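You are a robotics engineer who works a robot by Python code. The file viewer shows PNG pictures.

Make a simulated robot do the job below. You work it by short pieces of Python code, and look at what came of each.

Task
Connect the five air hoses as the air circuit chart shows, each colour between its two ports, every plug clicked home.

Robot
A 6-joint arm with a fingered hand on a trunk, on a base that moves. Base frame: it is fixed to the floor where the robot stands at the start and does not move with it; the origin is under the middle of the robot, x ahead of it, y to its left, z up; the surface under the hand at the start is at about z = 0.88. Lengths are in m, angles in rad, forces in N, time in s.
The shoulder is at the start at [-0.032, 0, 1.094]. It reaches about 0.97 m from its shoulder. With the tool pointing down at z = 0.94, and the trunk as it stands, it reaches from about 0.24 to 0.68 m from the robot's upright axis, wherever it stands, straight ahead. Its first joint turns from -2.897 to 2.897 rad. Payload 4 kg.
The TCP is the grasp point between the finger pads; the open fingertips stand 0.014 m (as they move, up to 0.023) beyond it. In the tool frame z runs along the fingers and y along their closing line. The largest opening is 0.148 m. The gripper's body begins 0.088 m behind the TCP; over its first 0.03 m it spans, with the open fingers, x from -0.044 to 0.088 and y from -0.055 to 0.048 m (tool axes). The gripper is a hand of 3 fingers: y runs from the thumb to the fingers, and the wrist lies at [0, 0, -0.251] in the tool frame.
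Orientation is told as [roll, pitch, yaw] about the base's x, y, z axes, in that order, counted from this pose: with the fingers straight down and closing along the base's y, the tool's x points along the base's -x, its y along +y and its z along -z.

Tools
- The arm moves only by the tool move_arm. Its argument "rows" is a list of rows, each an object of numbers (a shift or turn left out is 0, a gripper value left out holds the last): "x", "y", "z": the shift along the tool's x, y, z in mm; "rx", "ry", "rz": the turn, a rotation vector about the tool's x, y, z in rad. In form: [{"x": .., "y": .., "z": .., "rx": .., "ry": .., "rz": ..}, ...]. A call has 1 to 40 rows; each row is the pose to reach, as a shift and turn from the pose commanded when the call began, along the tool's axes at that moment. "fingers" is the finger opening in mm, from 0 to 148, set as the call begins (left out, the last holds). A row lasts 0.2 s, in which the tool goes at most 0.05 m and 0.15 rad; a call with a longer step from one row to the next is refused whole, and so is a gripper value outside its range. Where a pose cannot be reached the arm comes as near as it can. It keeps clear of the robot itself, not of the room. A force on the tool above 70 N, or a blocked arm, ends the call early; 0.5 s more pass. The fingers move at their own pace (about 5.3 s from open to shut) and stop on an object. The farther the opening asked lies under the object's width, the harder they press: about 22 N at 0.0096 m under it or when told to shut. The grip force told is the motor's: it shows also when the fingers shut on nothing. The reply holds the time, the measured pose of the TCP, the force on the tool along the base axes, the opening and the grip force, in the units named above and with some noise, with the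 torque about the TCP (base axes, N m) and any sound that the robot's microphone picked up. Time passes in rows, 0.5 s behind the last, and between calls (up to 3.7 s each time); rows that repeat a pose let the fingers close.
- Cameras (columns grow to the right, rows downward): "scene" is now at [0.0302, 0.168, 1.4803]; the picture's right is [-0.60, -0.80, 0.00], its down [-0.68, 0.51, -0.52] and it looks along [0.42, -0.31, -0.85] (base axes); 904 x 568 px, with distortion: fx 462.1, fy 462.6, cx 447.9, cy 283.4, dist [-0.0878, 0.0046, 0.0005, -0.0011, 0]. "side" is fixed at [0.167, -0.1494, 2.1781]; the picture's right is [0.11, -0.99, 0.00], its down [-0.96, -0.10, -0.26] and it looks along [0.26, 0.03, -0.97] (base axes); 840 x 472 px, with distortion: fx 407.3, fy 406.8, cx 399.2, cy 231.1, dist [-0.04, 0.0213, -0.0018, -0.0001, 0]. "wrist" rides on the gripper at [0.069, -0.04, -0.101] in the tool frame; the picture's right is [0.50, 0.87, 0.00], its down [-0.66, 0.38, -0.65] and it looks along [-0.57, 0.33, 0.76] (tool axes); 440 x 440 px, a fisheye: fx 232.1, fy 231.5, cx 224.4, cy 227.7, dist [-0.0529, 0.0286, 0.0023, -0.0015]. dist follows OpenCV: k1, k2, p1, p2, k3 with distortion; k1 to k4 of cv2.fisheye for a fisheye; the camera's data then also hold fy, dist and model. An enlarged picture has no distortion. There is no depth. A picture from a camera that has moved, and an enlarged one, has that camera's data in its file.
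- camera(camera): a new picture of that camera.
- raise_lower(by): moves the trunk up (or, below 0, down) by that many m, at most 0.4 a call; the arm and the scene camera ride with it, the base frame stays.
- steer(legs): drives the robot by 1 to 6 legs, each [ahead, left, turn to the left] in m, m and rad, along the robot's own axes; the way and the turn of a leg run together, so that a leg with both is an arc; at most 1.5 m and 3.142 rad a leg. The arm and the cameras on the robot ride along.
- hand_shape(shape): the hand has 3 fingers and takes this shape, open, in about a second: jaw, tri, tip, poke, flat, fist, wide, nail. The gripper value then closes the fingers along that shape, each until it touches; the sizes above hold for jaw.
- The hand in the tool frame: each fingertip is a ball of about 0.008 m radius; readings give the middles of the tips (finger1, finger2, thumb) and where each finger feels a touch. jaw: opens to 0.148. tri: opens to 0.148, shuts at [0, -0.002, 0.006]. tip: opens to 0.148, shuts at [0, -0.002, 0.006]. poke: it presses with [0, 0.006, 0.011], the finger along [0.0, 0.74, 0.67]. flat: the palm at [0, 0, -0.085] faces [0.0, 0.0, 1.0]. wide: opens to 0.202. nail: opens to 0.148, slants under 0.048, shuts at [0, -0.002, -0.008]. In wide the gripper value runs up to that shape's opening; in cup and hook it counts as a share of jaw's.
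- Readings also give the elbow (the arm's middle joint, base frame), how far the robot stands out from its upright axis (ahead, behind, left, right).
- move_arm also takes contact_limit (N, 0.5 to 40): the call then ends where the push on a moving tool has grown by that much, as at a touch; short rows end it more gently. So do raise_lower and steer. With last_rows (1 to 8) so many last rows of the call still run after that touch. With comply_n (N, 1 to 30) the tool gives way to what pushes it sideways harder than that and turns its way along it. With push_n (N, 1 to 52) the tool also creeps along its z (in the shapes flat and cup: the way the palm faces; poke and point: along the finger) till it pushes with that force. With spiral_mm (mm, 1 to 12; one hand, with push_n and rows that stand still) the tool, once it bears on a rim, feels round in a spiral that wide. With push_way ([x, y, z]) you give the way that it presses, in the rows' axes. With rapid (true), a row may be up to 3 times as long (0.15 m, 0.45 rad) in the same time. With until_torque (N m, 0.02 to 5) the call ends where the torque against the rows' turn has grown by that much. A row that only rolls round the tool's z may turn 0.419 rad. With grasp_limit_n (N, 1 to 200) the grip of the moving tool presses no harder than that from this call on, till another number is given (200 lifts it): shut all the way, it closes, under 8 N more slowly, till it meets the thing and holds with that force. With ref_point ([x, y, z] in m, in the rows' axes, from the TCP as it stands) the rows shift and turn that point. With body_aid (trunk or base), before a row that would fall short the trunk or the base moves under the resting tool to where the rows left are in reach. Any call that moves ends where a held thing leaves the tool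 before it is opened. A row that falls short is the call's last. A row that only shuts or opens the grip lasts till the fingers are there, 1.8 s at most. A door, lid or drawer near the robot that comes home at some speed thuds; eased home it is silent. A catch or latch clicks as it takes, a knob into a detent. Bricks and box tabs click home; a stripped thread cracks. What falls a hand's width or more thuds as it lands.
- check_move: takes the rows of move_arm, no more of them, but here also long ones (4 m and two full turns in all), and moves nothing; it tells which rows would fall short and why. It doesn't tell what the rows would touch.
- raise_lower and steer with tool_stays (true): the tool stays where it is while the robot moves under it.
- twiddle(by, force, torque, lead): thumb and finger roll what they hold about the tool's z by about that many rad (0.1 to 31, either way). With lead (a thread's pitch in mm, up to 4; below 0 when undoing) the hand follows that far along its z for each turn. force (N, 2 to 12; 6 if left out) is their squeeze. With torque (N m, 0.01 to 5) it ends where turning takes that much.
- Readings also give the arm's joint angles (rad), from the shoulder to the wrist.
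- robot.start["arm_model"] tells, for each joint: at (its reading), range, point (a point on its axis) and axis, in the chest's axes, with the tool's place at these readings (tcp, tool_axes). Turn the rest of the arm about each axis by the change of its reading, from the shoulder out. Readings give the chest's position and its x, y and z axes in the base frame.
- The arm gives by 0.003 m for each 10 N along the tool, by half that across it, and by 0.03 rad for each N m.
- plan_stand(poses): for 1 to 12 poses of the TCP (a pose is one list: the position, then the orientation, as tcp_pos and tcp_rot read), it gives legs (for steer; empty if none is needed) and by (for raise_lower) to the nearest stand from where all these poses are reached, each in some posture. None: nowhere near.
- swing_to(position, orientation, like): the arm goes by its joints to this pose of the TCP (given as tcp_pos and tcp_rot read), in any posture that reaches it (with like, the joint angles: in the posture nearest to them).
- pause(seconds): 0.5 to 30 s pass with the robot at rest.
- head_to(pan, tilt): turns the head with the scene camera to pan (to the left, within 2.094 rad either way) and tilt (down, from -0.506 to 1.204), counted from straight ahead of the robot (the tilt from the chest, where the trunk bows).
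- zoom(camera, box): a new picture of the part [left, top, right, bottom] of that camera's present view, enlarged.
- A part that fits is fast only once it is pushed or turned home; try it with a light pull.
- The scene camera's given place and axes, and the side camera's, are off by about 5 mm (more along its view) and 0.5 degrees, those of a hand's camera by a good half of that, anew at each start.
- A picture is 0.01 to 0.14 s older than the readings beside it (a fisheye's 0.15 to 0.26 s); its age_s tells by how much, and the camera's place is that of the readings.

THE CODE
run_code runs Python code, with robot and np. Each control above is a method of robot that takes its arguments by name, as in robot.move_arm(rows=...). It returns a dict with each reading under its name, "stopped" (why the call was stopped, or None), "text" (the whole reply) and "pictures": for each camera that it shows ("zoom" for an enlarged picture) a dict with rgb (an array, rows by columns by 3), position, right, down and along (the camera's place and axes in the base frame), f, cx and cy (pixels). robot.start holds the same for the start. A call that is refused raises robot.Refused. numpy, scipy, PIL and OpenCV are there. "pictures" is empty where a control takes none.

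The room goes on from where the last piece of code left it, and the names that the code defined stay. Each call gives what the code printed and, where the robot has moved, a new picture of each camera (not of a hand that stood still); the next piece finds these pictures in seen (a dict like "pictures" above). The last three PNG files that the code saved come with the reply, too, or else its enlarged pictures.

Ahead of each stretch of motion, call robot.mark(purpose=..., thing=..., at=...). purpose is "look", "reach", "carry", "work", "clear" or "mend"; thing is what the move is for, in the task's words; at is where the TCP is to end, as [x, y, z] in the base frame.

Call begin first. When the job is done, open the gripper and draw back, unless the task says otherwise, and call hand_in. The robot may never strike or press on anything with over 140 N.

Request:
begin()

```text
The code runs in /workdir/runs/start0.
t: 0.0
tcp_pos: [0.3352, 0.0798, 1.2712]
tcp_rot: [-0.001, 0.0, -0.001]
contact_force: [0.4, 0.5, 0.4]
wrist_torque: [-0.03, 0.03, 0.02]
width: 0.1481
gripper_force: 0.2
shape: jaw
fingertips: [[0.0714, 0.0409, 0.0062], [-0.0709, 0.0413, 0.0058], [-0.0001, -0.0818, 0.0059]]
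joint angles: [-0.267, -0.168, 0.0, 1.543, -0.042, 1.613, -1.309]
elbow: [0.0035, -0.0061, 1.4689]
trunk travel left (down, up): [-0.246, 0.071]
robot x, y, heading: [-0.0022, -0.0015, -0.001]
stands out: [0.419, 0.295, 0.351, 0.26]
chest position: [-0.0625, -0.0002, 1.0989]
chest axes: [[0.9876, 0.0, -0.1571], [0.0, 1.0, 0.0], [0.1571, 0.0, 0.9876]]
head pan, tilt: [-0.642, 1.023]
at 0 s; pictures: scene, wrist, side
```

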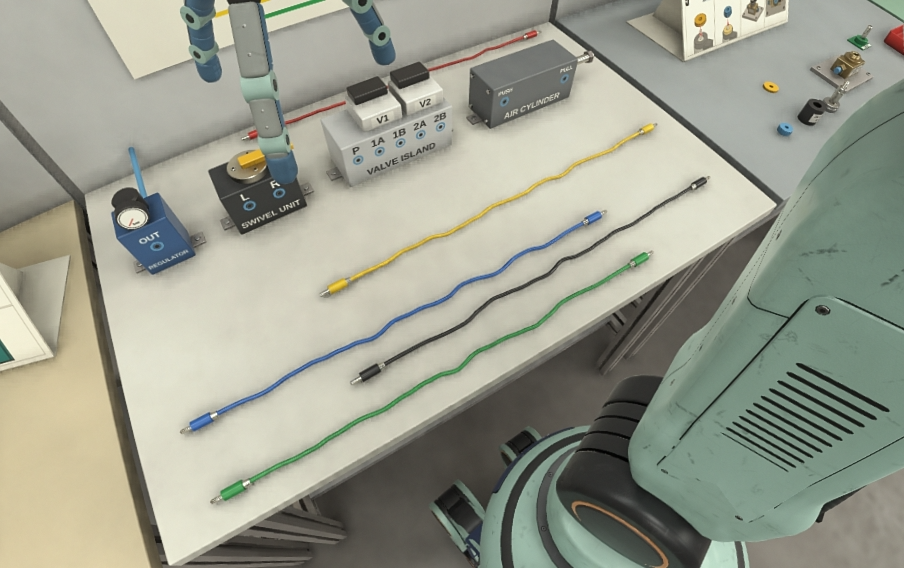

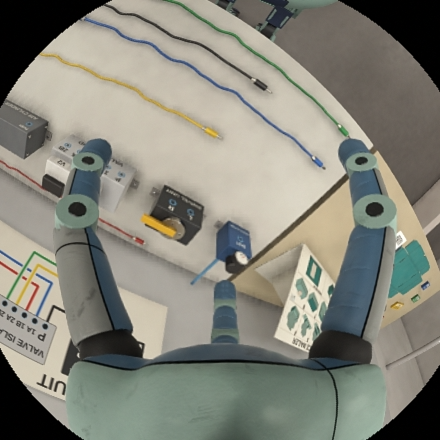

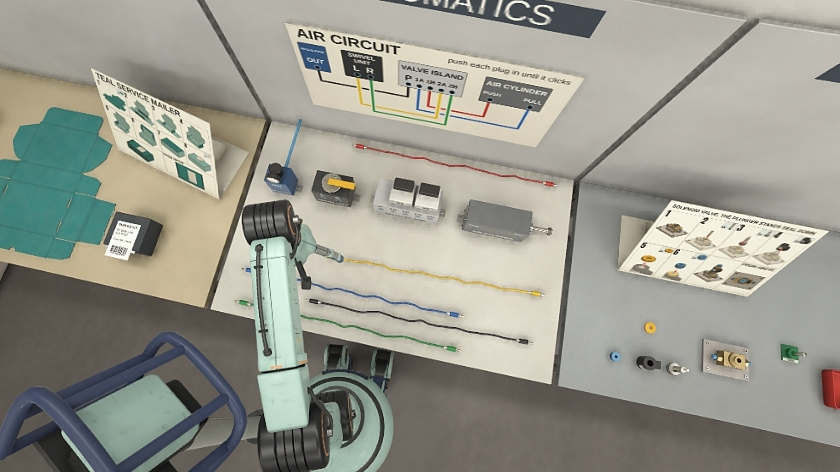

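```python
from PIL import Image
import json
print(robot.start.keys())
print(robot.start['arm_model'])
for k,v in robot.start['pictures'].items():
    print(k,{a:b for a,b in v.items() if a!='rgb'})
r=robot.zoom(camera='side',box=[280,10,600,160])
print(r['text'])
Image.fromarray(r['pictures']['zoom']['rgb']).save('chart.png')
r=robot.zoom(camera='scene',box=[300,50,480,200])
Image.fromarray(r['pictures']['zoom']['rgb']).save('valve.png')
print({a:b for a,b in r['pictures']['zoom'].items() if a!='rgb'})
r=robot.zoom(camera='scene',box=[160,380,300,520])
Image.fromarray(r['pictures']['zoom']['rgb']).save('plug.png')
```

```text
dict_keys(['stopped', 'text', 't', 'tcp_pos', 'tcp_rot', 'contact_force', 'wrist_torque', 'width', 'gripper_force', 'shape', 'fingertips', 'joint angles', 'elbow', 'trunk travel left (down, up)', 'robot x, y, heading', 'stands out', 'chest position', 'chest axes', 'head pan, tilt', 'pictures', 'arm_model'])
{'at': [-0.26738, -0.16773, 0.0, 1.54322, -0.04154, 1.61356, -1.3083], 'range': [[-2.86234, 2.86234], [-1.46608, 2.05949], [0.0, 0.0], [0.03491, 2.56563], [-2.86234, 2.86234], [-2.00713, 2.00713], [-3.00197, 3.00197]], 'point': [[0.03, 0.0, -0.1675], [0.03, 0.0, 0.0], [0.0119, -0.005, 0.1107], [0.0059, -0.0066, 0.3755], [0.1034, 0.0201, 0.4343], [0.3257, 0.081, 0.4799], [0.3367, 0.081, 0.4108]], 'axis': [[0.0, 0.0, -1.0], [-0.2642, 0.9645, 0.0], [0.0, 0.0, 0.0], [-0.2642, 0.9645, 0.0], [0.9461, 0.2592, 0.1941], [-0.2562, 0.9658, -0.0408], [0.1575, 0.0001, -0.9875]], 'slides': [False, False, False, False, False, False, False], 'tcp': [0.3652, 0.081, 0.2323], 'tool_axes': [[-0.9875, 0.0001, -0.1575], [0.0001, 1.0, 0.0001], [0.1575, 0.0001, -0.9875]]}
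scene {'position': array([0.0302, 0.168 , 1.4803]), 'right': array([-0.5984, -0.8012,  0.    ]), 'down': array([-0.6835,  0.5105, -0.5217]), 'along': array([ 0.418 , -0.3122, -0.8531]), 'f': 462.1, 'cx': 447.9, 'cy': 283.4, 'fy': 462.6, 'dist': array([-0.0878,  0.0046,  0.0005, -0.0011,  0.    ]), 'model': 'radial', 'age_s': 0.036}
wrist {'position': array([0.2659, 0.0402, 1.3732]), 'right': array([-0.5   ,  0.866 , -0.0012]), 'down': array([0.654 , 0.3785, 0.6551]), 'along': array([ 0.5677,  0.3268, -0.7556]), 'f': 232.1, 'cx': 224.4, 'cy': 227.7, 'fy': 231.5, 'dist': array([-0.0529,  0.0286,  0.0023, -0.0015]), 'model': 'fisheye', 'age_s': 0.192}
side {'position': array([ 0.167 , -0.1494,  2.1781]), 'right': array([ 0.1057, -0.9944,  0.    ]), 'down': array([-0.9602, -0.1021, -0.2599]), 'along': array([ 0.2585,  0.0275, -0.9656]), 'f': 407.3, 'cx': 399.2, 'cy': 231.1, 'fy': 406.8, 'dist': array([-0.04  ,  0.0213, -0.0018, -0.0001,  0.    ]), 'model': 'radial', 'age_s': 0.075}
2.59 times; it has an f, cx and cy of its own
{'position': array([0.0302, 0.168 , 1.4803]), 'right': array([-0.5984, -0.8012,  0.    ]), 'down': array([-0.6835,  0.5105, -0.5217]), 'along': array([ 0.418 , -0.3122, -0.8531]), 'f': 1674.1, 'cx': 668.5, 'cy': 873.4, 'age_s': 0.036}
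at 0 s; pictures: chart.png, valve.png, plug.png
```

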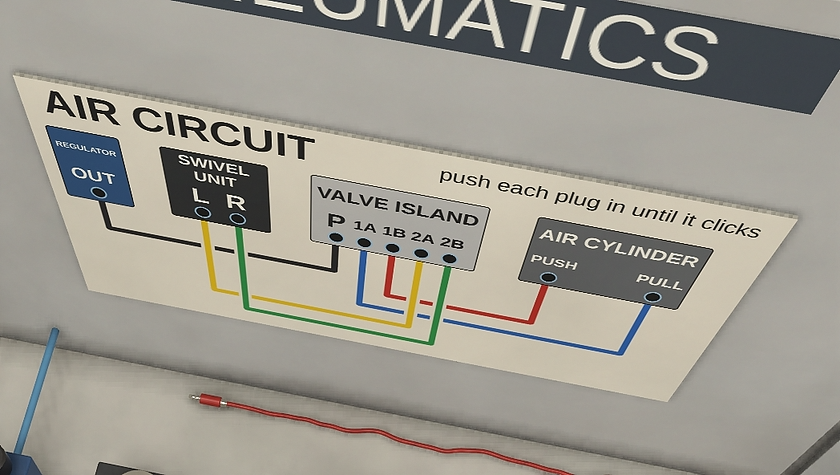

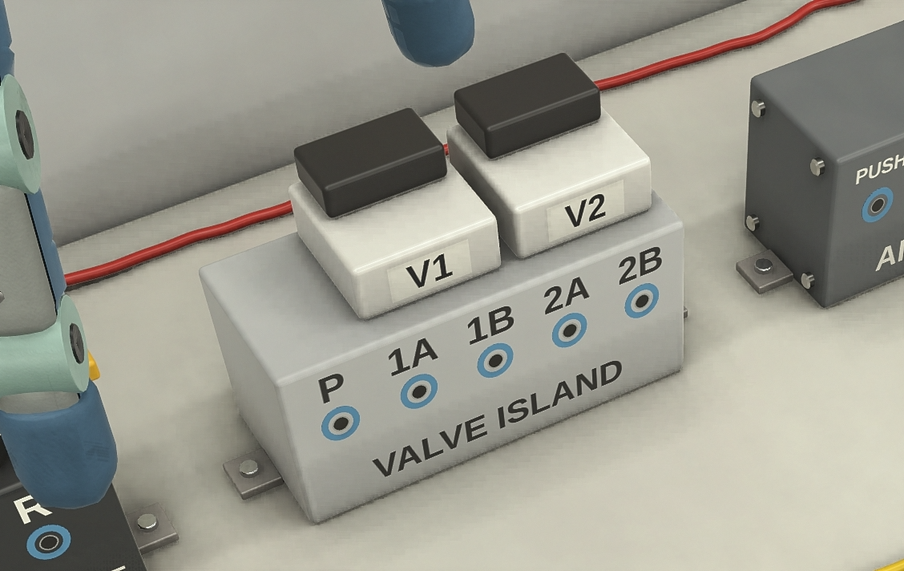

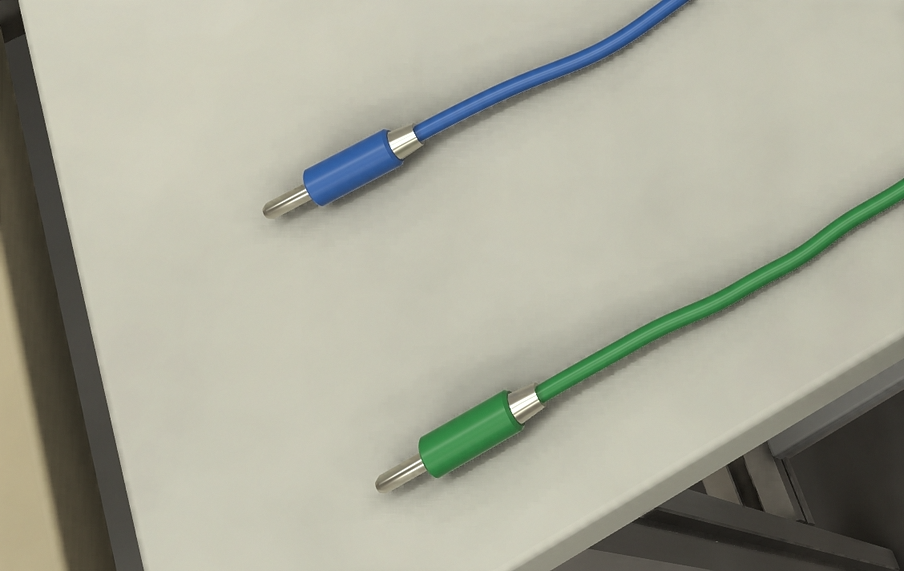

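```python
import cv2
from scipy.spatial.transform import Rotation as Rot
def cam(p): return {a:b for a,b in p.items() if a!='rgb'}
def ray(p,u,v):
    fy=p.get('fy',p['f'])
    K=np.array([[p['f'],0,p['cx']],[0,fy,p['cy']],[0,0,1.]])
    pt=np.array([[[u,v]]],float)
    if p.get('model')=='fisheye':
        n=cv2.fisheye.undistortPoints(pt,K,np.array(p['dist'],float))[0,0]
    elif 'dist' in p and p['dist'] is not None:
        n=cv2.undistortPoints(pt,K,np.array(p['dist'],float))[0,0]
    else: n=[(u-p['cx'])/p['f'],(v-p['cy'])/fy]
    d=np.array(p['right'])*n[0]+np.array(p['down'])*n[1]+np.array(p['along'])
    return np.array(p['position']),d/np.linalg.norm(d)
def onz(p,u,v,z):
    o,d=ray(p,u,v); return o+d*(z-o[2])/d[2]
def proj(p,X):
    X=np.asarray(X,float)-p['position']
    c=np.array([X@p['right'],X@p['down'],X@p['along']])
    fy=p.get('fy',p['f'])
    K=np.array([[p['f'],0,p['cx']],[0,fy,p['cy']],[0,0,1.]])
    if p.get('model')=='fisheye':
        return cv2.fisheye.projectPoints(c.reshape(1,1,3),np.zeros(3),np.zeros(3),K,np.array(p['dist'],float))[0][0,0]
    elif 'dist' in p:
        return cv2.projectPoints(c.reshape(1,1,3),np.zeros(3),np.zeros(3),K,np.array(p['dist'],float))[0][0,0]
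    return np.array([p['f']*c[0]/c[2]+p['cx'],fy*c[1]/c[2]+p['cy']])
def tri(rays):
    A=np.zeros((3,3));b=np.zeros(3)
    for o,d in rays:
        M=np.eye(3)-np.outer(d,d);A+=M;b+=M@o
    X=np.linalg.solve(A,b)
    return X,[float(np.linalg.norm(np.cross(X-o,d))) for o,d in rays]
Z={}
def zoom(c,box,name):
    r=robot.zoom(camera=c,box=[int(round(b)) for b in box]); p=r['pictures']['zoom']; Z[name]=p
    Image.fromarray(p['rgb']).save(name+'.png'); return p
np.set_printoptions(precision=4,suppress=True,linewidth=150)
S0=robot.start['pictures']
zoom('side',[250,140,390,220],'sd_left')
zoom('side',[350,160,490,240],'sd_mid')
zoom('side',[440,170,580,250],'sd_right')
```

```text
at 0 s; pictures: sd_left.png, sd_mid.png, sd_right.png
```

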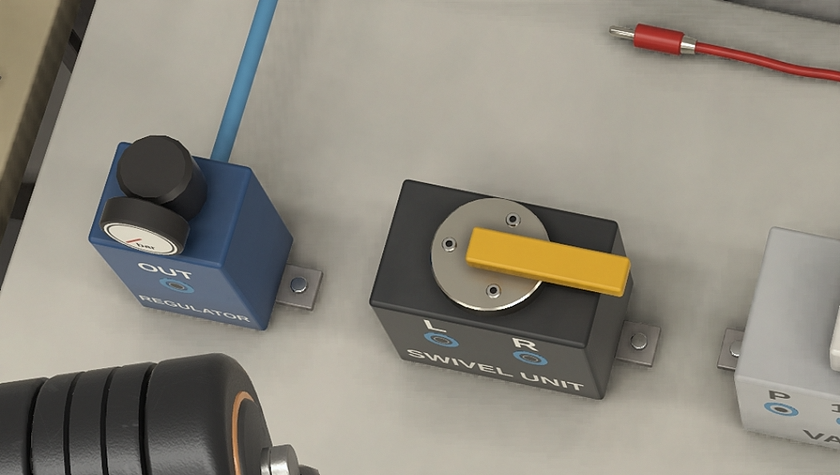

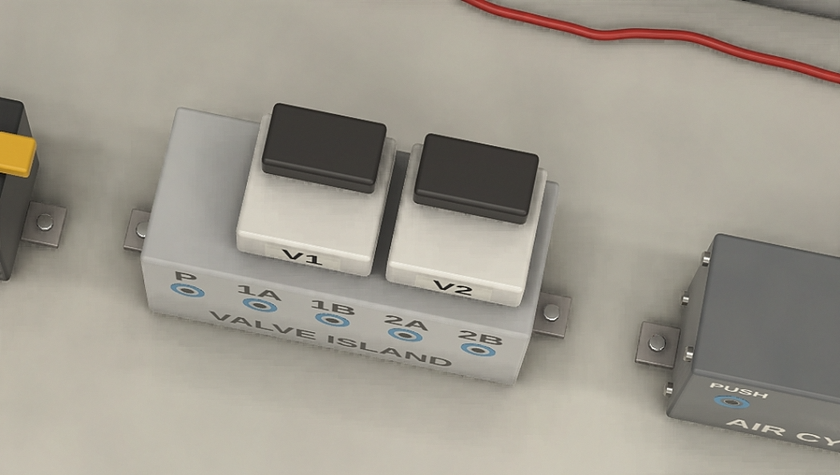

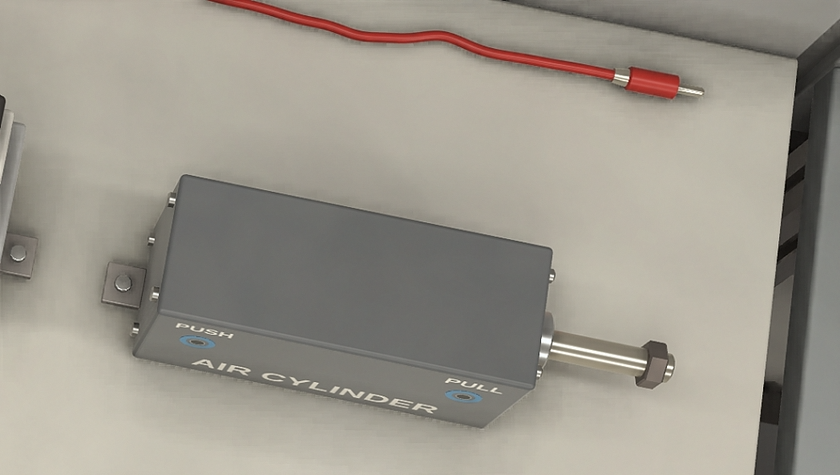

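```python
zoom('scene',[85,180,245,280],'sc_reg')
zoom('scene',[180,140,340,240],'sc_sw')
zoom('scene',[450,30,610,130],'sc_cyl')
```

```text
at 0 s; pictures: sc_reg.png, sc_sw.png, sc_cyl.png
```

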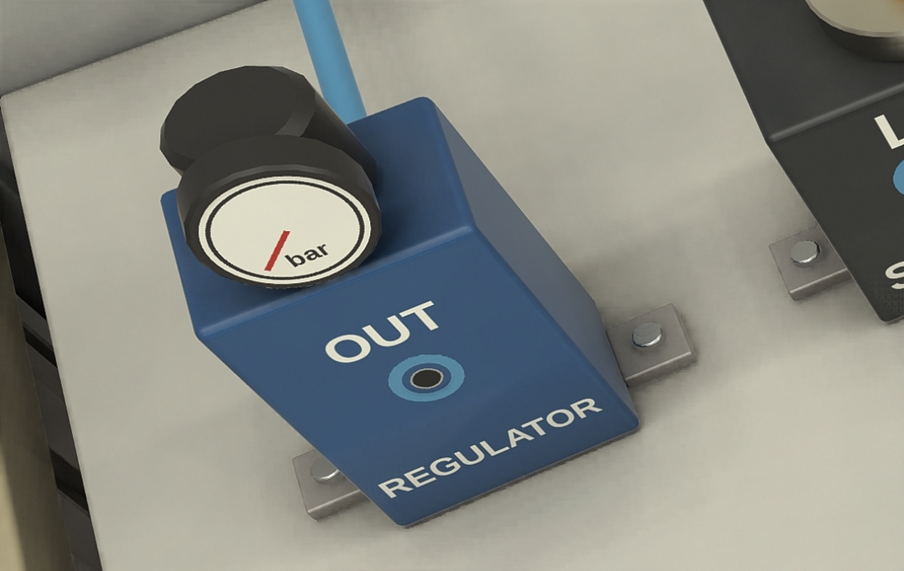

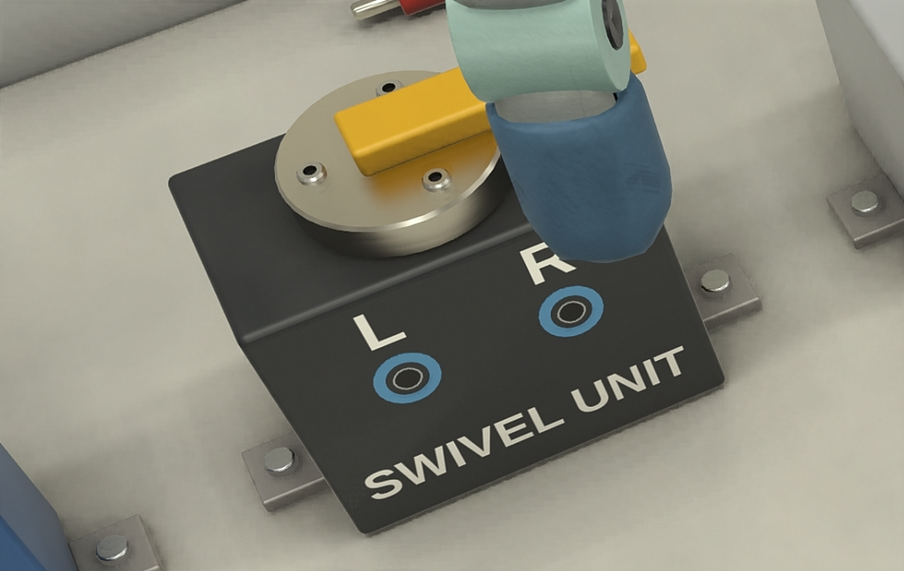

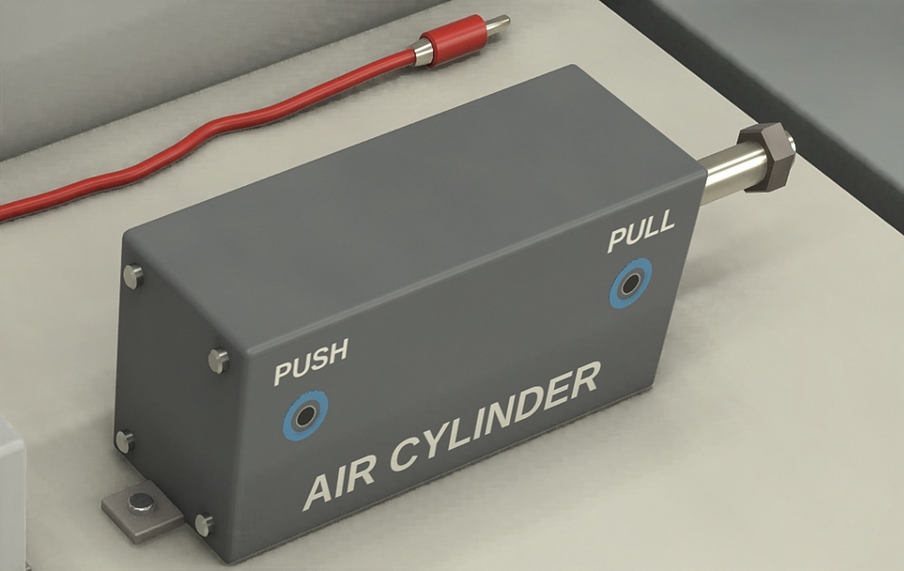

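```python
zoom('scene',[300,50,480,200],'sc_val')
obs={
'OUT':[('sc_reg',426.5,378),('sd_left',176.5,285)],
'L':[('sc_sw',407.5,377.5),('sd_left',441,340)],
'R':[('sc_sw',571,311),('sd_left',530,358)],
'P':[('sc_val',340.5,423),('sd_mid',187,290)],
'1A':[('sc_val',419,391),('sd_mid',259.5,305)],
'1B':[('sc_val',495.5,360),('sd_mid',332,320)],
'2A':[('sc_val',569.5,330),('sd_mid',405,335)],
'2B':[('sc_val',642,300.5),('sd_mid',478,350)],
'PUSH':[('sc_cyl',305.5,415.5),('sd_right',197.5,342.5)],
'PULL':[('sc_cyl',631,283),('sd_right',463.5,397)],
'bolt_regR':[('sc_reg',647,334),('sd_left',299,284.5)],
'bolt_swR':[('sc_sw',715,280),('sd_left',639,340)],
'bolt_cylL':[('sc_cyl',141,502),('sd_right',123,282)],
'val_FLb':[('sc_val',314,523),('sd_mid',149,312)],
'val_FRb':[('sc_val',683,370),('sd_mid',516,384)],
'val_FLt':[('sc_val',277,383),('sd_mid',141,254)],
'val_BLt':[('sc_val',199,269),('sd_mid',178,107)],
'cyl_FLb':[('sc_cyl',229,565),('sd_right',134,356)],
'cyl_FRb':[('sc_cyl',653,385),('sd_right',484,428)],
'cyl_FRt':[('sc_cyl',706,172),('sd_right',533,388)],
'cyl_BRt':[('sc_cyl',573,64),('sd_right',552,249)],
'sw_FRb':[('sc_sw',724,383),('sd_left',603,399)],
'reg_FRb':[('sc_reg',639,428),('sd_left',266,331)],
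'redRtip':[('sc_cyl',510,20),('sd_right',704,93)],
'redLtip':[('sc_sw',352,11),('sd_left',610,31)],
}
for k,o in obs.items():
    X,e=tri([ray(Z[n],u,v) for n,u,v in o]); print(k,X,np.round(e[0]*1000,1))
```

```text
OUT [0.595  0.2814 0.9541] 4.3
L [0.5788 0.1357 0.9555] 2.1
R [0.5741 0.0873 0.9551] 1.4
P [ 0.5612 -0.0485  0.9536] 0.5
1A [ 0.5574 -0.0875  0.9533] 1.0
1B [ 0.5536 -0.1266  0.9529] 1.4
2A [ 0.55   -0.1657  0.9522] 1.9
2B [ 0.5463 -0.2048  0.9519] 2.3
PUSH [ 0.5334 -0.3402  0.9504] 3.7
PULL [ 0.5195 -0.4817  0.9497] 4.6
bolt_regR [0.6182 0.2297 0.9097] 3.4
bolt_swR [0.6069 0.0377 0.9084] 0.9
bolt_cylL [ 0.5765 -0.3047  0.9048] 2.7
val_FLb [ 0.5619 -0.0252  0.9049] 0.4
val_FRb [ 0.5463 -0.2298  0.8966] 2.7
val_FLt [ 0.5677 -0.0258  0.9844] 0.7
val_BLt [ 0.6522 -0.0348  0.9839] 0.3
cyl_FLb [ 0.5369 -0.3142  0.8985] 3.2
cyl_FRb [ 0.5179 -0.5077  0.8977] 4.6
cyl_FRt [ 0.5194 -0.5085  0.9814] 4.9
cyl_BRt [ 0.5952 -0.5167  0.9818] 4.4
sw_FRb [0.5721 0.0541 0.9031] 0.6
reg_FRb [0.5908 0.2452 0.9038] 3.3
redRtip [ 0.7249 -0.625   0.9036] 3.9
redLtip [0.7942 0.0793 0.9065] 1.6
at 0 s; pictures: sc_val.png
```

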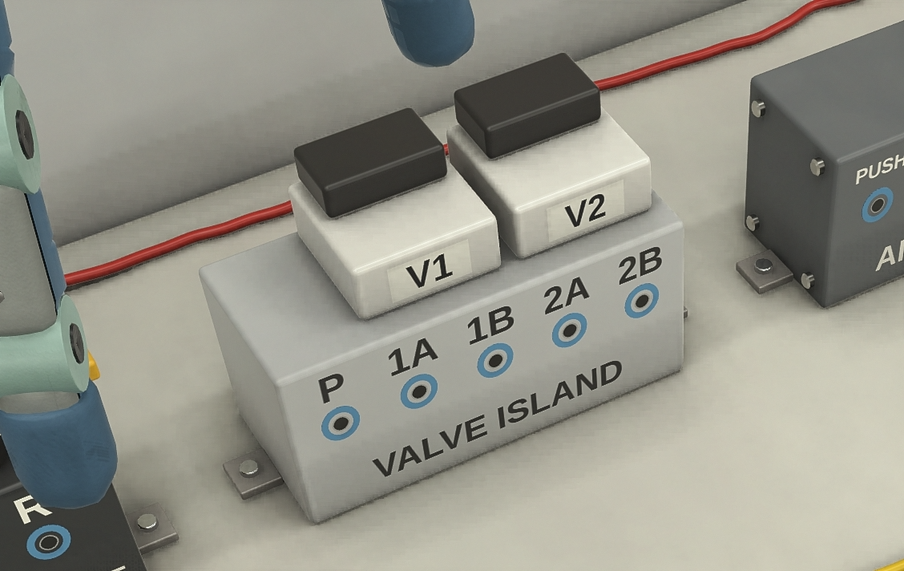

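```python
zoom('wrist',[150,175,260,285],'w0_a')
zoom('wrist',[0,90,140,230],'w0_b')
zoom('wrist',[190,50,370,190],'w0_c')
for n in ['w0_a','w0_b','w0_c']: print(cam(Z[n]),Z[n]['rgb'].shape)
```

```text
{'position': array([0.2659, 0.0402, 1.3732]), 'right': array([-0.5   ,  0.866 , -0.0012]), 'down': array([0.654 , 0.3785, 0.6551]), 'along': array([ 0.5677,  0.3268, -0.7556]), 'f': 868.3, 'cx': 299.6, 'cy': 210.0, 'age_s': 0.192} (440, 440, 3)
{'position': array([0.2659, 0.0402, 1.3732]), 'right': array([-0.5   ,  0.866 , -0.0012]), 'down': array([0.654 , 0.3785, 0.6551]), 'along': array([ 0.5677,  0.3268, -0.7556]), 'f': 203.7, 'cx': 436.6, 'cy': 436.6, 'age_s': 0.192} (440, 440, 3)
{'position': array([0.2659, 0.0402, 1.3732]), 'right': array([-0.5   ,  0.866 , -0.0012]), 'down': array([0.654 , 0.3785, 0.6551]), 'along': array([ 0.5677,  0.3268, -0.7556]), 'f': 362.4, 'cx': 70.4, 'cy': 475.8, 'age_s': 0.192} (440, 440, 3)
at 0 s; pictures: w0_a.png, w0_b.png, w0_c.png
```

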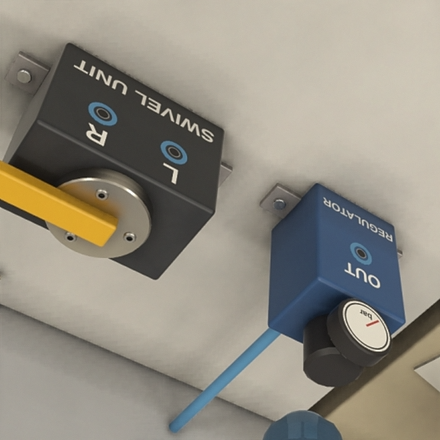

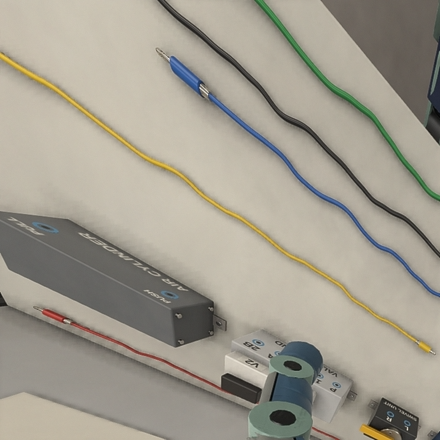

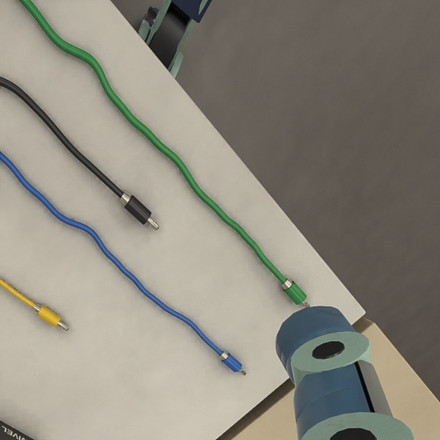

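```python
PORT0={k:tri([ray(Z[n],u,v) for n,u,v in obs[k]])[0] for k in ['OUT','L','R','P','1A','1B','2A','2B','PUSH','PULL']}
SIZE={'scene':(904,568),'side':(840,472),'wrist':(440,440)}
def zoom_at(c,full,X,mag=6,name=None):
    u,v=proj(full,X); W,H=SIZE[c]; w,h=W/mag/2,H/mag/2
    u=min(max(u,w),W-w); v=min(max(v,h),H-h)
    r=robot.zoom(camera=c,box=[int(round(b)) for b in [u-w,v-h,u+w,v+h]]); p=r['pictures']['zoom']
    if name: Z[name]=p; Image.fromarray(p['rgb']).save(name+'.png')
    return p
def ring(p,X,maxd=None):
    hsv=cv2.cvtColor(p['rgb'],cv2.COLOR_RGB2HSV)
    m=((hsv[...,0]>=93)&(hsv[...,0]<=104)&(hsv[...,1]>70)&(hsv[...,2]>105)).astype(np.uint8)
    m=cv2.morphologyEx(m,cv2.MORPH_CLOSE,np.ones((3,3),np.uint8))
    cs,_=cv2.findContours(m,cv2.RETR_EXTERNAL,cv2.CHAIN_APPROX_NONE)
    uv=proj(p,X); s=p['f']/((X-p['position'])@p['along'])
    best=None
    for c in cs:
        if len(c)<20: continue
        h=cv2.convexHull(c)
        if len(h)<6: continue
        e=cv2.fitEllipse(h); d=np.hypot(*(np.array(e[0])-uv))
        if max(e[1])/s<0.012 or max(e[1])/s>0.045: continue
        if best is None or d<best[0]: best=(d,e)
    if best is None or best[0]/s>(maxd or 0.02): return None
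    return best[1]
def crop(p,uv,r,out=150):
    M=np.array([[out/(2*r),0,out/2-uv[0]*out/(2*r)],[0,out/(2*r),out/2-uv[1]*out/(2*r)]])
    return cv2.warpAffine(p['rgb'],M,(out,out),flags=cv2.INTER_CUBIC),M
RO={}
tiles=[]
for c in ['scene','side','wrist']:
    row=[]
    for k,X in PORT0.items():
        p=zoom_at(c,S0[c],X); e=ring(p,X)
        if e is None:
            t,M=crop(p,proj(p,X),60,120)
        else:
            RO[c,k]=(cam(p),np.array(e[0]),e)
            t,M=crop(p,e[0],max(e[1])*0.8,120)
            cv2.ellipse(t,((60,60),(e[1][0]*M[0,0],e[1][1]*M[0,0]),e[2]),(255,0,0),1); cv2.circle(t,(60,60),1,(255,0,0),-1)
        row.append(t)
    tiles.append(np.hstack(row))
Image.fromarray(np.vstack(tiles)).save('rings.png')
plugpx={'yellowL':(336,286),'yellowR':(647,128),'blueL':(200,421),'blueR':(594,217),'blackL':(369,373),'blackR':(700,182),'greenL':(232,490),'greenR':(641,258),'redL':(252,135),'redR':(530,36)}
PL0={k:onz(S0['scene'],*uv,0.905) for k,uv in plugpx.items()}
PZ={}
tiles=[]
for k,X in PL0.items():
    p=zoom_at('scene',S0['scene'],X); PZ['scene',k]=p
    s=p['f']/((X-p['position'])@p['along'])
    tiles.append(crop(p,proj(p,X),0.045*s,240)[0]); print(k,X)
Image.fromarray(np.vstack([np.hstack(tiles[0::2]),np.hstack(tiles[1::2])])).save('plugs.png')
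```

```text
yellowL [0.4064 0.0911 0.905 ]
yellowR [ 0.3628 -0.5544  0.905 ]
blueL [0.3365 0.332  0.905 ]
blueR [ 0.2713 -0.3077  0.905 ]
blackL [0.2638 0.1226 0.905 ]
blackR [ 0.2143 -0.5215  0.905 ]
greenL [0.2357 0.3323 0.905 ]
greenR [ 0.1711 -0.3079  0.905 ]
redL [0.7926 0.0564 0.905 ]
redR [ 0.7274 -0.5859  0.905 ]
at 0 s; pictures: rings.png, plugs.png
```

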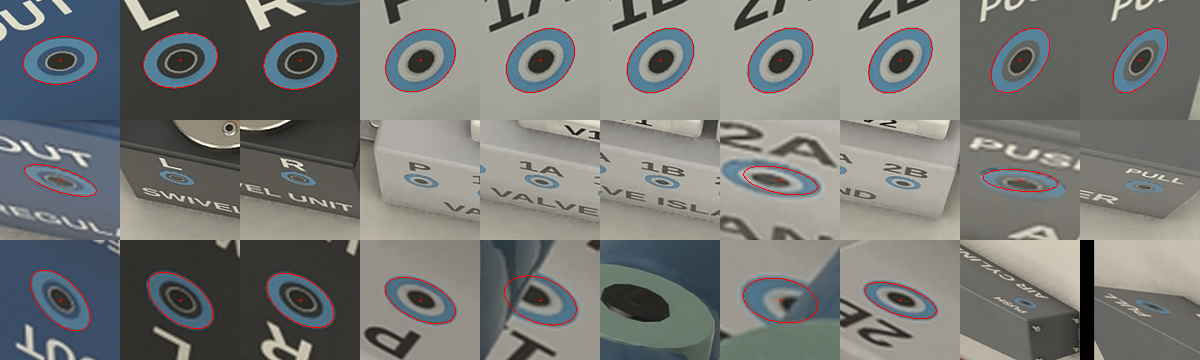

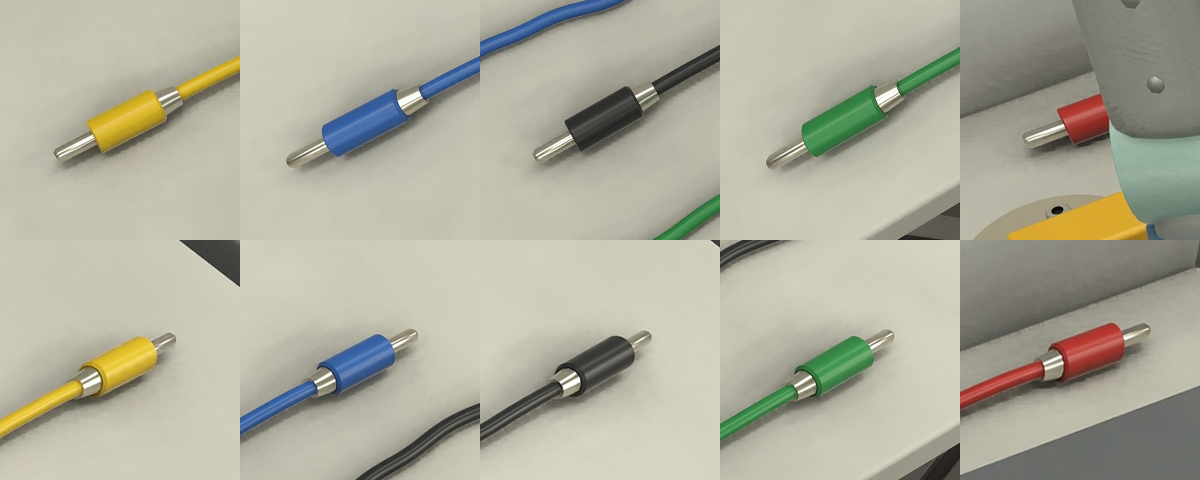

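```python
from scipy.optimize import least_squares
def cmask(rgb,col):
    hsv=cv2.cvtColor(cv2.GaussianBlur(rgb,(3,3),0),cv2.COLOR_RGB2HSV).astype(int); h,s,v=hsv[...,0],hsv[...,1],hsv[...,2]
    if col=='yellow': m=(h>17)&(h<32)&(s>110)
    if col=='blue': m=(h>104)&(h<120)&(s>90)&(v>60)
    if col=='green': m=(h>52)&(h<78)&(s>85)
    if col=='red': m=((h<8)|(h>172))&(s>105)
    if col=='black': m=(v<105)&(s<70)
    return m.astype(np.uint8)
def sleeve_blob(p,X,col):
    s=p['f']/((X-p['position'])@p['along']); m=cmask(p['rgb'],col)
    m=cv2.morphologyEx(m,cv2.MORPH_CLOSE,np.ones((3,3),np.uint8))
    k=max(3,int(0.0095*s)|1); m=cv2.morphologyEx(m,cv2.MORPH_OPEN,cv2.getStructuringElement(cv2.MORPH_ELLIPSE,(k,k)))
    n,lab,st,cen=cv2.connectedComponentsWithStats(m); uv=proj(p,X)
    if n<2: return None
    i=1+np.argmin(np.linalg.norm(cen[1:]-uv,axis=1))
    if np.linalg.norm(cen[i]-uv)/s>0.03: return None
    return cen[i],st[i,4]/s/s*1e6,(lab==i)
PO={}
tl=[]
for c in ['scene','side','wrist']:
    row=[]
    for k,X in PL0.items():
        p=zoom_at(c,S0[c],X); PZ[c,k]=p
        b=sleeve_blob(p,X,k[:-1])
        s=p['f']/((X-p['position'])@p['along'])
        if b is not None:
            PO[c,k]=(cam(p),b[0]); t,M=crop(p,b[0],0.035*s,120); cv2.circle(t,(60,60),1,(255,0,255),-1)
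        else: t=np.zeros((120,120,3),np.uint8)
        row.append(t)
    tl.append(np.hstack(row))
Image.fromarray(np.vstack(tl)).save('plugs.png')
```

```text
at 0 s; pictures: plugs.png
```

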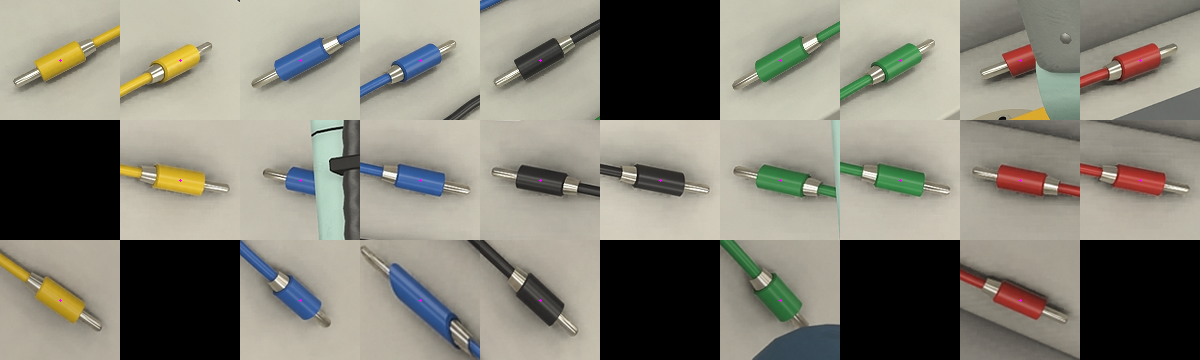

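```python
for k in [('scene','redL'),('side','blueL'),('wrist','blueR')]: PO.pop(k,None)
OB=[]  # (camera, camdata, key, uv)
for (c,k),(p,uv) in PO.items(): OB.append((c,p,k,uv,0.0006))
for (c,k),(p,uv,e) in RO.items():
    if c=='scene' or (c=='wrist' and k in('OUT','L','R','P')): OB.append((c,p,k,uv,0.00025))
for k in PORT0:
    n,u,v=obs[k][1]; OB.append(('side',cam(Z[n]),k,np.array([u,v]),0.0005))
def corr(p,d):
    R=np.array([p['right'],p['down'],p['along']]).T
    U,_,Vt=np.linalg.svd(R);R=U@Vt
    R2=R@Rot.from_rotvec(d[3:6]).as_matrix()
    q=dict(p); q['position']=np.array(p['position'])+R@d[:3]; q['right'],q['down'],q['along']=R2.T
    return q
pk=list(PORT0); lk=list(PL0)
def unpack(x):
    D={'scene':x[0:6],'side':x[6:12],'wrist':x[12:18]}
    yaw,x0,zp,zl=x[18:22]; P={}
    n=np.array([np.cos(yaw),np.sin(yaw),0]); t=np.array([-np.sin(yaw),np.cos(yaw),0])
    for i,k in enumerate(pk): P[k]=n*x0+t*x[22+i]+[0,0,zp]
    for i,k in enumerate(lk): P[k]=np.array([x[32+2*i],x[33+2*i],zl])
    return D,P
def res(x):
    D,P=unpack(x); r=[]
    for c,p,k,uv,s in OB:
        q=corr(p,D[c]); o,d=ray(q,*uv); r+=list(np.cross(P[k]-o,d)/s)
    for c,f in (('scene',1),('side',1),('wrist',.6)):
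        r+=list(D[c]/(f*np.array([.003,.003,.005,.005,.005,.005])))
    return np.array(r)
x=np.r_[np.zeros(18),-0.097,0.563,0.95,0.905,[PORT0[k][1]+0.055 for k in pk],np.ravel([PL0[k][:2] for k in lk])]
s=least_squares(res,x,x_scale=0.001); D,P=unpack(s.x)
cov=np.linalg.inv(s.jac.T@s.jac)
print(s.cost,len(OB)); print(D); print(s.x[18:32]); print(np.sqrt(np.diag(cov))[18:32]); print(np.diff(s.x[22:32]))
for k in P: print(k,P[k])
for (c,k),(p,uv,e) in RO.items():
    if c=='scene': print(k,np.array(e[1])/(p['f']/((P[k]-p['position'])@p['along'])))
```

```text
17.270133688784583 45
{'scene': array([ 0.0037,  0.0028, -0.0048, -0.0037, -0.0016,  0.0015]), 'side': array([-0.0014, -0.003 ,  0.0045,  0.003 ,  0.0073, -0.0041]), 'wrist': array([-0.0005,  0.0005,  0.0001,  0.0017, -0.0027,  0.0002])}
[-0.1012  0.5771  0.9348  0.8884  0.3439  0.1939  0.1438  0.0038 -0.0362 -0.0762 -0.1163 -0.1563 -0.2946 -0.4388]
[0.0025 0.0033 0.0041 0.0044 0.003  0.0024 0.0023 0.0023 0.0023 0.0024 0.0025 0.0026 0.0032 0.0039]
[-0.15   -0.0501 -0.14   -0.04   -0.0401 -0.0401 -0.04   -0.1382 -0.1443]
OUT [0.6089 0.2838 0.9348]
L [0.5937 0.1346 0.9348]
R [0.5887 0.0848 0.9348]
P [ 0.5745 -0.0545  0.9348]
1A [ 0.5705 -0.0943  0.9348]
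1B [ 0.5665 -0.1341  0.9348]
2A [ 0.5624 -0.174   0.9348]
2B [ 0.5584 -0.2138  0.9348]
PUSH [ 0.5444 -0.3514  0.9348]
PULL [ 0.5298 -0.4949  0.9348]
yellowL [0.4098 0.0886 0.8884]
yellowR [ 0.3629 -0.5727  0.8884]
blueL [0.338  0.3399 0.8884]
blueR [ 0.2709 -0.3196  0.8884]
blackL [0.2639 0.1217 0.8884]
blackR [ 0.2121 -0.5387  0.8884]
greenL [0.2348 0.3405 0.8884]
greenR [ 0.1674 -0.3187  0.8884]
redL [0.8086 0.0483 0.8884]
redR [ 0.7416 -0.612   0.8884]
OUT [0.0141 0.0225]
L [0.0143 0.0199]
R [0.0144 0.0194]
P [0.0139 0.0186]
1A [0.0137 0.0186]
1B [0.0135 0.0187]
2A [0.0132 0.0188]
2B [0.0129 0.019 ]
PUSH [0.0121 0.0201]
PULL [0.011  0.0212]
at 0 s; pictures: none, as the robot has not moved
```

```python
YAW=s.x[18]; N_=np.array([np.cos(YAW),np.sin(YAW),0]); T_=np.array([-np.sin(YAW),np.cos(YAW),0]); UP=np.array([0,0,1.])
def ab(X): return np.array([X@N_,X@T_,X[2]])
def W(a,b,z): return N_*a+T_*b+UP*z
zoom('scene',[130,0,440,195],'fingers')
zoom('side',[140,180,440,470],'robot')
zoom('side',[330,110,600,260],'back')
sc=corr(S0['scene'],D['scene']); sd=corr(S0['side'],D['side'])
for uv in [(85,193),(550,22),(777,205),(168,560)]: print('table',ab(onz(sc,*uv,0.881)))
for k in lk: print(k,ab(P[k]))
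for k,o in obs.items():
    if k in pk: continue
    X,e=tri([ray(corr(Z[n],D['scene' if n[:2]=='sc' else 'side']),u,v) for n,u,v in o]); print(k,ab(X),np.round(e[0]*1000,1))
o2={'V1top_FR':[('sc_val',446,148),('sd_mid',374,182)],'V2top_BR':[('sc_val',566,53),('sd_mid',539,153)],'V1white_FL':[('sc_val',354,278),('sd_mid',237,237)],'sw_FLt':[('sc_sw',243,341),('sd_left',370,303)],'sw_BLt':[('sc_sw',168,179),('sd_left',404,180)],'reg_FRt':[('sc_reg',472,228),('sd_left',222,266)],'gauge':[('sc_reg',286,231),('sd_left',142,238)],'knob':[('sc_reg',238,117),('sd_left',155,167)]}
for k,o in o2.items():
    X,e=tri([ray(corr(Z[n],D['scene' if n[:2]=='sc' else 'side']),u,v) for n,u,v in o]); print(k,ab(X),np.round(e[0]*1000,1))
```

```text
table [0.8378 0.4594 0.881 ]
table [ 0.8324 -0.6166  0.881 ]
table [ 0.1563 -0.6105  0.881 ]
table [0.1644 0.4606 0.881 ]
yellowL [0.3988 0.1295 0.8884]
yellowR [ 0.4189 -0.5331  0.8884]
blueL [0.3019 0.3723 0.8884]
blueR [ 0.3018 -0.2906  0.8884]
blackL [0.2503 0.1477 0.8884]
blackR [ 0.2654 -0.5145  0.8884]
greenL [0.1992 0.3624 0.8884]
greenR [ 0.1987 -0.3002  0.8884]
redL [0.7996 0.1297 0.8884]
redR [ 0.7996 -0.5339  0.8884]
bolt_regR [0.6072 0.2939 0.8875] 0.1
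bolt_swR [0.6156 0.0966 0.8866] 0.1
bolt_cylL [ 0.6181 -0.255   0.8863] 0.2
val_FLb [0.5766 0.0276 0.8826] 0.2
val_FRb [ 0.5804 -0.1823  0.8766] 0.3
val_FLt [0.5809 0.0277 0.9669] 0.9
val_BLt [0.6666 0.0275 0.968 ] 0.2
cyl_FLb [ 0.579  -0.2689  0.8795] 0.0
cyl_FRb [ 0.5787 -0.4666  0.8801] 0.1
cyl_FRt [ 0.5791 -0.466   0.9676] 0.3
cyl_BRt [ 0.6567 -0.4663  0.9682] 0.1
sw_FRb [0.5792 0.1097 0.8798] 0.2
reg_FRb [0.5784 0.3073 0.8802] 0.2
redRtip [ 0.8006 -0.5636  0.8869] 0.4
redLtip [0.799  0.1583 0.8885] 0.1
V1top_FR [ 0.6297 -0.0863  1.0115] 0.8
V2top_BR [ 0.6631 -0.1664  1.012 ] 0.8
V1white_FL [ 0.5922 -0.0213  0.9941] 0.4
sw_FLt [0.5783 0.2272 0.9685] 0.3
sw_BLt [0.6507 0.2278 0.9687] 0.3
reg_FRt [0.5792 0.3073 0.9775] 0.1
gauge [0.5779 0.344  1.0005] 0.0
knob [0.614  0.3441 1.011 ] 0.5
at 0 s; pictures: fingers.png, robot.png, back.png
```

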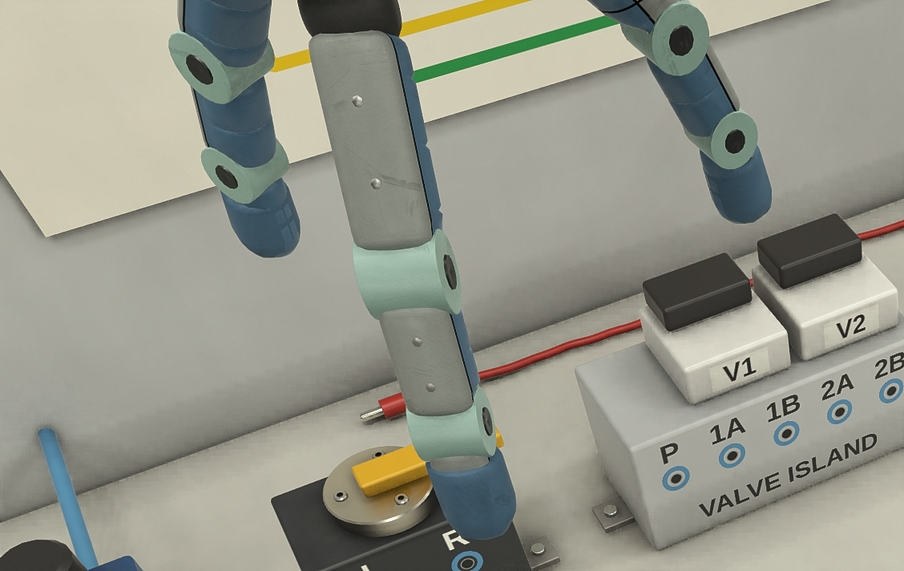

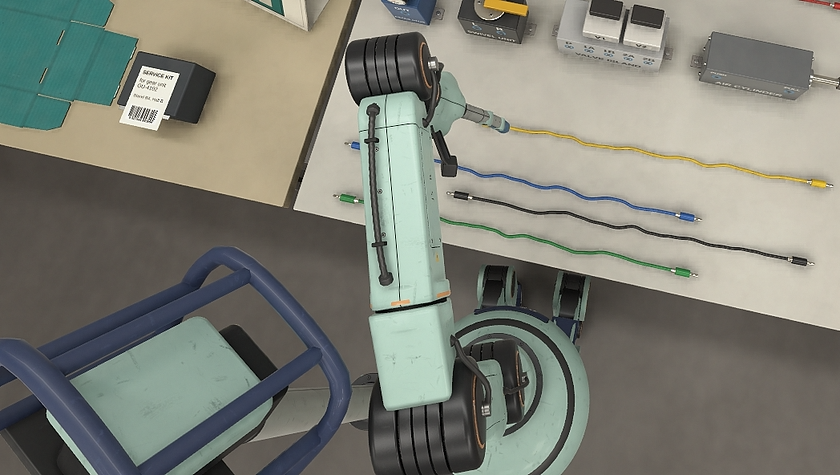

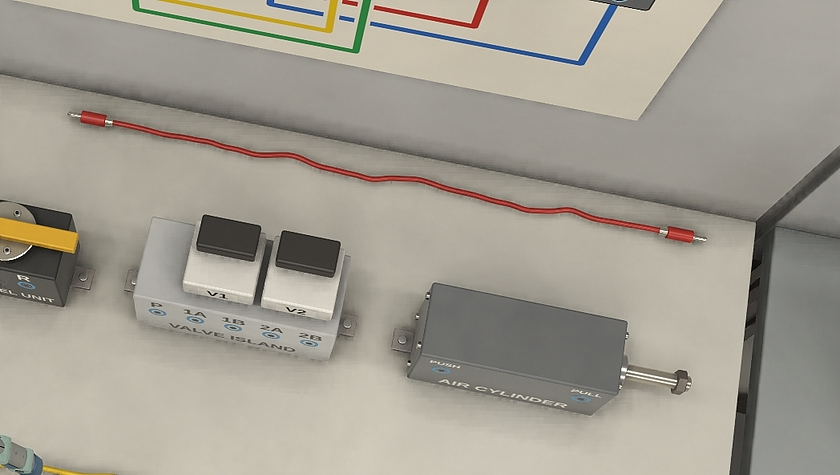

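```python
AM=robot.start['arm_model']; Q0=np.array(AM['at']); PT=np.array(AM['point']); AX=np.array(AM['axis']); RNG=np.array(AM['range'])
def ortho(R):
    U,_,Vt=np.linalg.svd(R); return U@Vt
RT0=ortho(np.array(AM['tool_axes']).T); JI=[0,1,3,4,5,6]
RBASE=np.diag([-1.,1,-1])
def rpy2R(r): return Rot.from_euler('xyz',r).as_matrix()@RBASE
def R2rpy(R): return Rot.from_matrix(R@RBASE).as_euler('xyz')
def rod(a,t):
    K=np.array([[0,-a[2],a[1]],[a[2],0,-a[0]],[-a[1],a[0],0]]); return np.eye(3)+np.sin(t)*K+(1-np.cos(t))*K@K
def fk(q,chest,full=False):
    R=np.eye(3); t=np.zeros(3); pts=[]; axs=[]
    for i in JI:
        a=AX[i]/np.linalg.norm(AX[i]); Ri=rod(a,q[i]-Q0[i]); ti=PT[i]-Ri@PT[i]
        pts.append(R@PT[i]+t); axs.append(R@a)
        t=R@ti+t; R=R@Ri
    cp,cR=chest
    p=cp+cR@(R@np.array(AM['tcp'])+t); Rt=cR@R@RT0
    if full: return p,Rt,[cp+cR@x for x in pts],[cR@a for a in axs]
    return p,Rt
def chest_of(r): return np.array(r['chest position']),ortho(np.array(r['chest axes']).T)
def ik(p,R,chest,q0,it=80):
    q=np.array(q0,float)
    for _ in range(it):
        pp,RR,pts,axs=fk(q,chest,True)
        e=np.r_[p-pp,0.3*Rot.from_matrix(R@RR.T).as_rotvec()]
        if np.linalg.norm(e)<1e-5: break
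        J=np.array([np.r_[np.cross(a,pp-x),0.3*a] for a,x in zip(axs,pts)]).T
        dq=np.linalg.solve(J.T@J+1e-4*np.eye(6),J.T@e); m=np.abs(dq).max()
        if m>0.3: dq*=0.3/m
        q[JI]+=dq; q=np.clip(q,RNG[:,0],RNG[:,1])
    return q,np.linalg.norm(e)
ST=robot.start
print(fk(Q0,chest_of(ST)),rpy2R(ST['tcp_rot']))
def handR(psi,th,C='thumb',roll=0):
    u=np.array([np.cos(psi),np.sin(psi),0]); z=u*np.sin(th)-UP*np.cos(th); y=-(u*np.cos(th)+UP*np.sin(th))
    R=np.array([np.cross(y,z),y,z]).T
    return rod(u,roll)@R@rod(UP,{'thumb':0,'f1':-2*np.pi/3,'f2':2*np.pi/3}[C])
TH=np.radians(50)
for C in ['thumb','f1']:
    print(C)
    for k in lk+pk:
        psi=YAW+(0 if k in pk else (np.pi/2 if k[-1]=='L' else -np.pi/2))
        p=P[k]-(N_*0.03 if k in pk else 0)
        best=None
        for q7 in (-2.5,-1,1,2.5):
            q,e=ik(p,handR(psi,TH,C),chest_of(ST),[-np.arctan2(p[1],p[0]),0.5,0,1.8,0,0.6,q7])
            if best is None or e<best[1]-1e-4: best=(q,e)
        print(k,np.round(best[0],2),round(best[1],3))
# wall
X,e=tri([ray(sc,134,79),ray(sd,313.5,103)]);print(ab(X),e)
X,e=tri([ray(sc,131,149),ray(corr(Z['w0_a'],D['wrist']),175,426)]);print(ab(X),e)
```

```text
(array([0.3347, 0.0808, 1.2709]), array([[-1.    ,  0.0001,  0.0004],
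       [ 0.0001,  1.    ,  0.0001],
       [-0.0004,  0.0001, -1.    ]])) [[-1.     0.001 -0.   ]
 [ 0.001  1.    -0.001]
 [ 0.    -0.001 -1.   ]]
thumb
yellowL [0.24 0.55 0.   2.06 1.18 1.01 0.45] 0.0
yellowR [ 0.74  0.79  0.    1.56 -1.41  0.59 -0.97] 0.0
blueL [-0.4   0.49  0.    2.24  1.83  0.72  0.32] 0.0
blueR [ 0.37  0.46  0.    2.34 -1.67  0.78 -0.25] 0.0
blackL [0.24 0.4  0.   2.53 1.4  0.92 0.06] 0.0
blackR [ 0.91  0.61  0.    2.05 -2.08  0.54 -0.35] 0.0
greenL [-0.54  0.42  0.    2.52  2.2   0.77  0.  ] 0.0
greenR [ 0.52  0.4   0.    2.57 -2.03  0.81  0.07] 0.039
redL [0.17 1.26 0.   0.43 0.85 1.38 1.32] 0.102
redR [ 0.49  1.47  0.    0.03 -0.64  1.12 -1.87] 0.164
OUT [-0.64  0.61  0.    1.75 -1.73  0.61 -0.93] 0.0
L [-0.37  0.44  0.    2.07 -2.26  0.52 -0.54] 0.0
R [-0.27  0.41  0.    2.13 -2.47  0.5  -0.4 ] 0.0
P [ 0.08  0.36  0.    2.22  0.01 -0.48 -3.  ] 0.038
1A [ 0.19  0.37  0.    2.22 -0.18 -0.48 -3.  ] 0.003
1B [ 0.29  0.38  0.    2.2  -0.37 -0.49 -2.9 ] 0.0
2A [ 0.39  0.4   0.    2.17 -0.55 -0.5  -2.79] 0.0
2B [ 0.48  0.42  0.    2.13 -0.72 -0.52 -2.68] 0.0
PUSH [0.75 0.56 0.   1.89 1.91 0.59 0.8 ] 0.0
PULL [0.95 0.77 0.   1.48 1.49 0.71 1.15] 0.0
f1
yellowL [ 0.24  0.55  0.    2.06  1.18  1.01 -1.65] 0.0
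yellowR [ 0.74  0.79  0.    1.56  1.73 -0.59  0.08] 0.0
blueL [-0.4   0.49  0.    2.24  1.83  0.72 -1.78] 0.0
blueR [ 0.37  0.46  0.    2.34 -1.67  0.78 -2.34] 0.0
blackL [ 0.24  0.4   0.    2.53  1.4   0.92 -2.03] 0.0
blackR [ 0.91  0.61  0.    2.05 -2.08  0.54 -2.45] 0.0
greenL [-0.54  0.42  0.    2.52  2.2   0.77 -2.09] 0.0
greenR [ 0.52  0.4   0.    2.57 -2.03  0.81 -2.02] 0.039
redL [ 0.17  1.45  0.    0.03  0.84  1.53 -0.62] 0.104
redR [ 0.49  1.47  0.    0.03 -0.64  1.11  2.32] 0.164
OUT [-0.64  0.61  0.    1.75  1.41 -0.61  0.11] 0.0
L [-0.37  0.44  0.    2.07 -2.26  0.52 -2.64] 0.0
R [-0.27  0.41  0.    2.13 -2.47  0.5  -2.5 ] 0.0
P [ 0.08  0.36  0.    2.22  0.01 -0.48  1.06] 0.0
1A [ 0.19  0.37  0.    2.22 -0.18 -0.48  1.18] 0.0
1B [ 0.29  0.38  0.    2.2   2.77  0.49 -1.85] 0.0
2A [ 0.39  0.4   0.    2.17  2.59  0.5  -1.74] 0.0
2B [ 0.48  0.42  0.    2.13  2.42  0.52 -1.63] 0.0
PUSH [ 0.75  0.56  0.    1.89  1.91  0.59 -1.29] 0.0
PULL [ 0.95  0.77  0.    1.48  1.49  0.71 -0.94] 0.0
[0.8392 0.275  1.0474] [0.0005868767752505191, 0.0005868767752503775]
[0.8269 0.3414 0.9364] [8.303992720510457e-05, 8.303992720505782e-05]
at 0 s; pictures: none, as the robot has not moved
```

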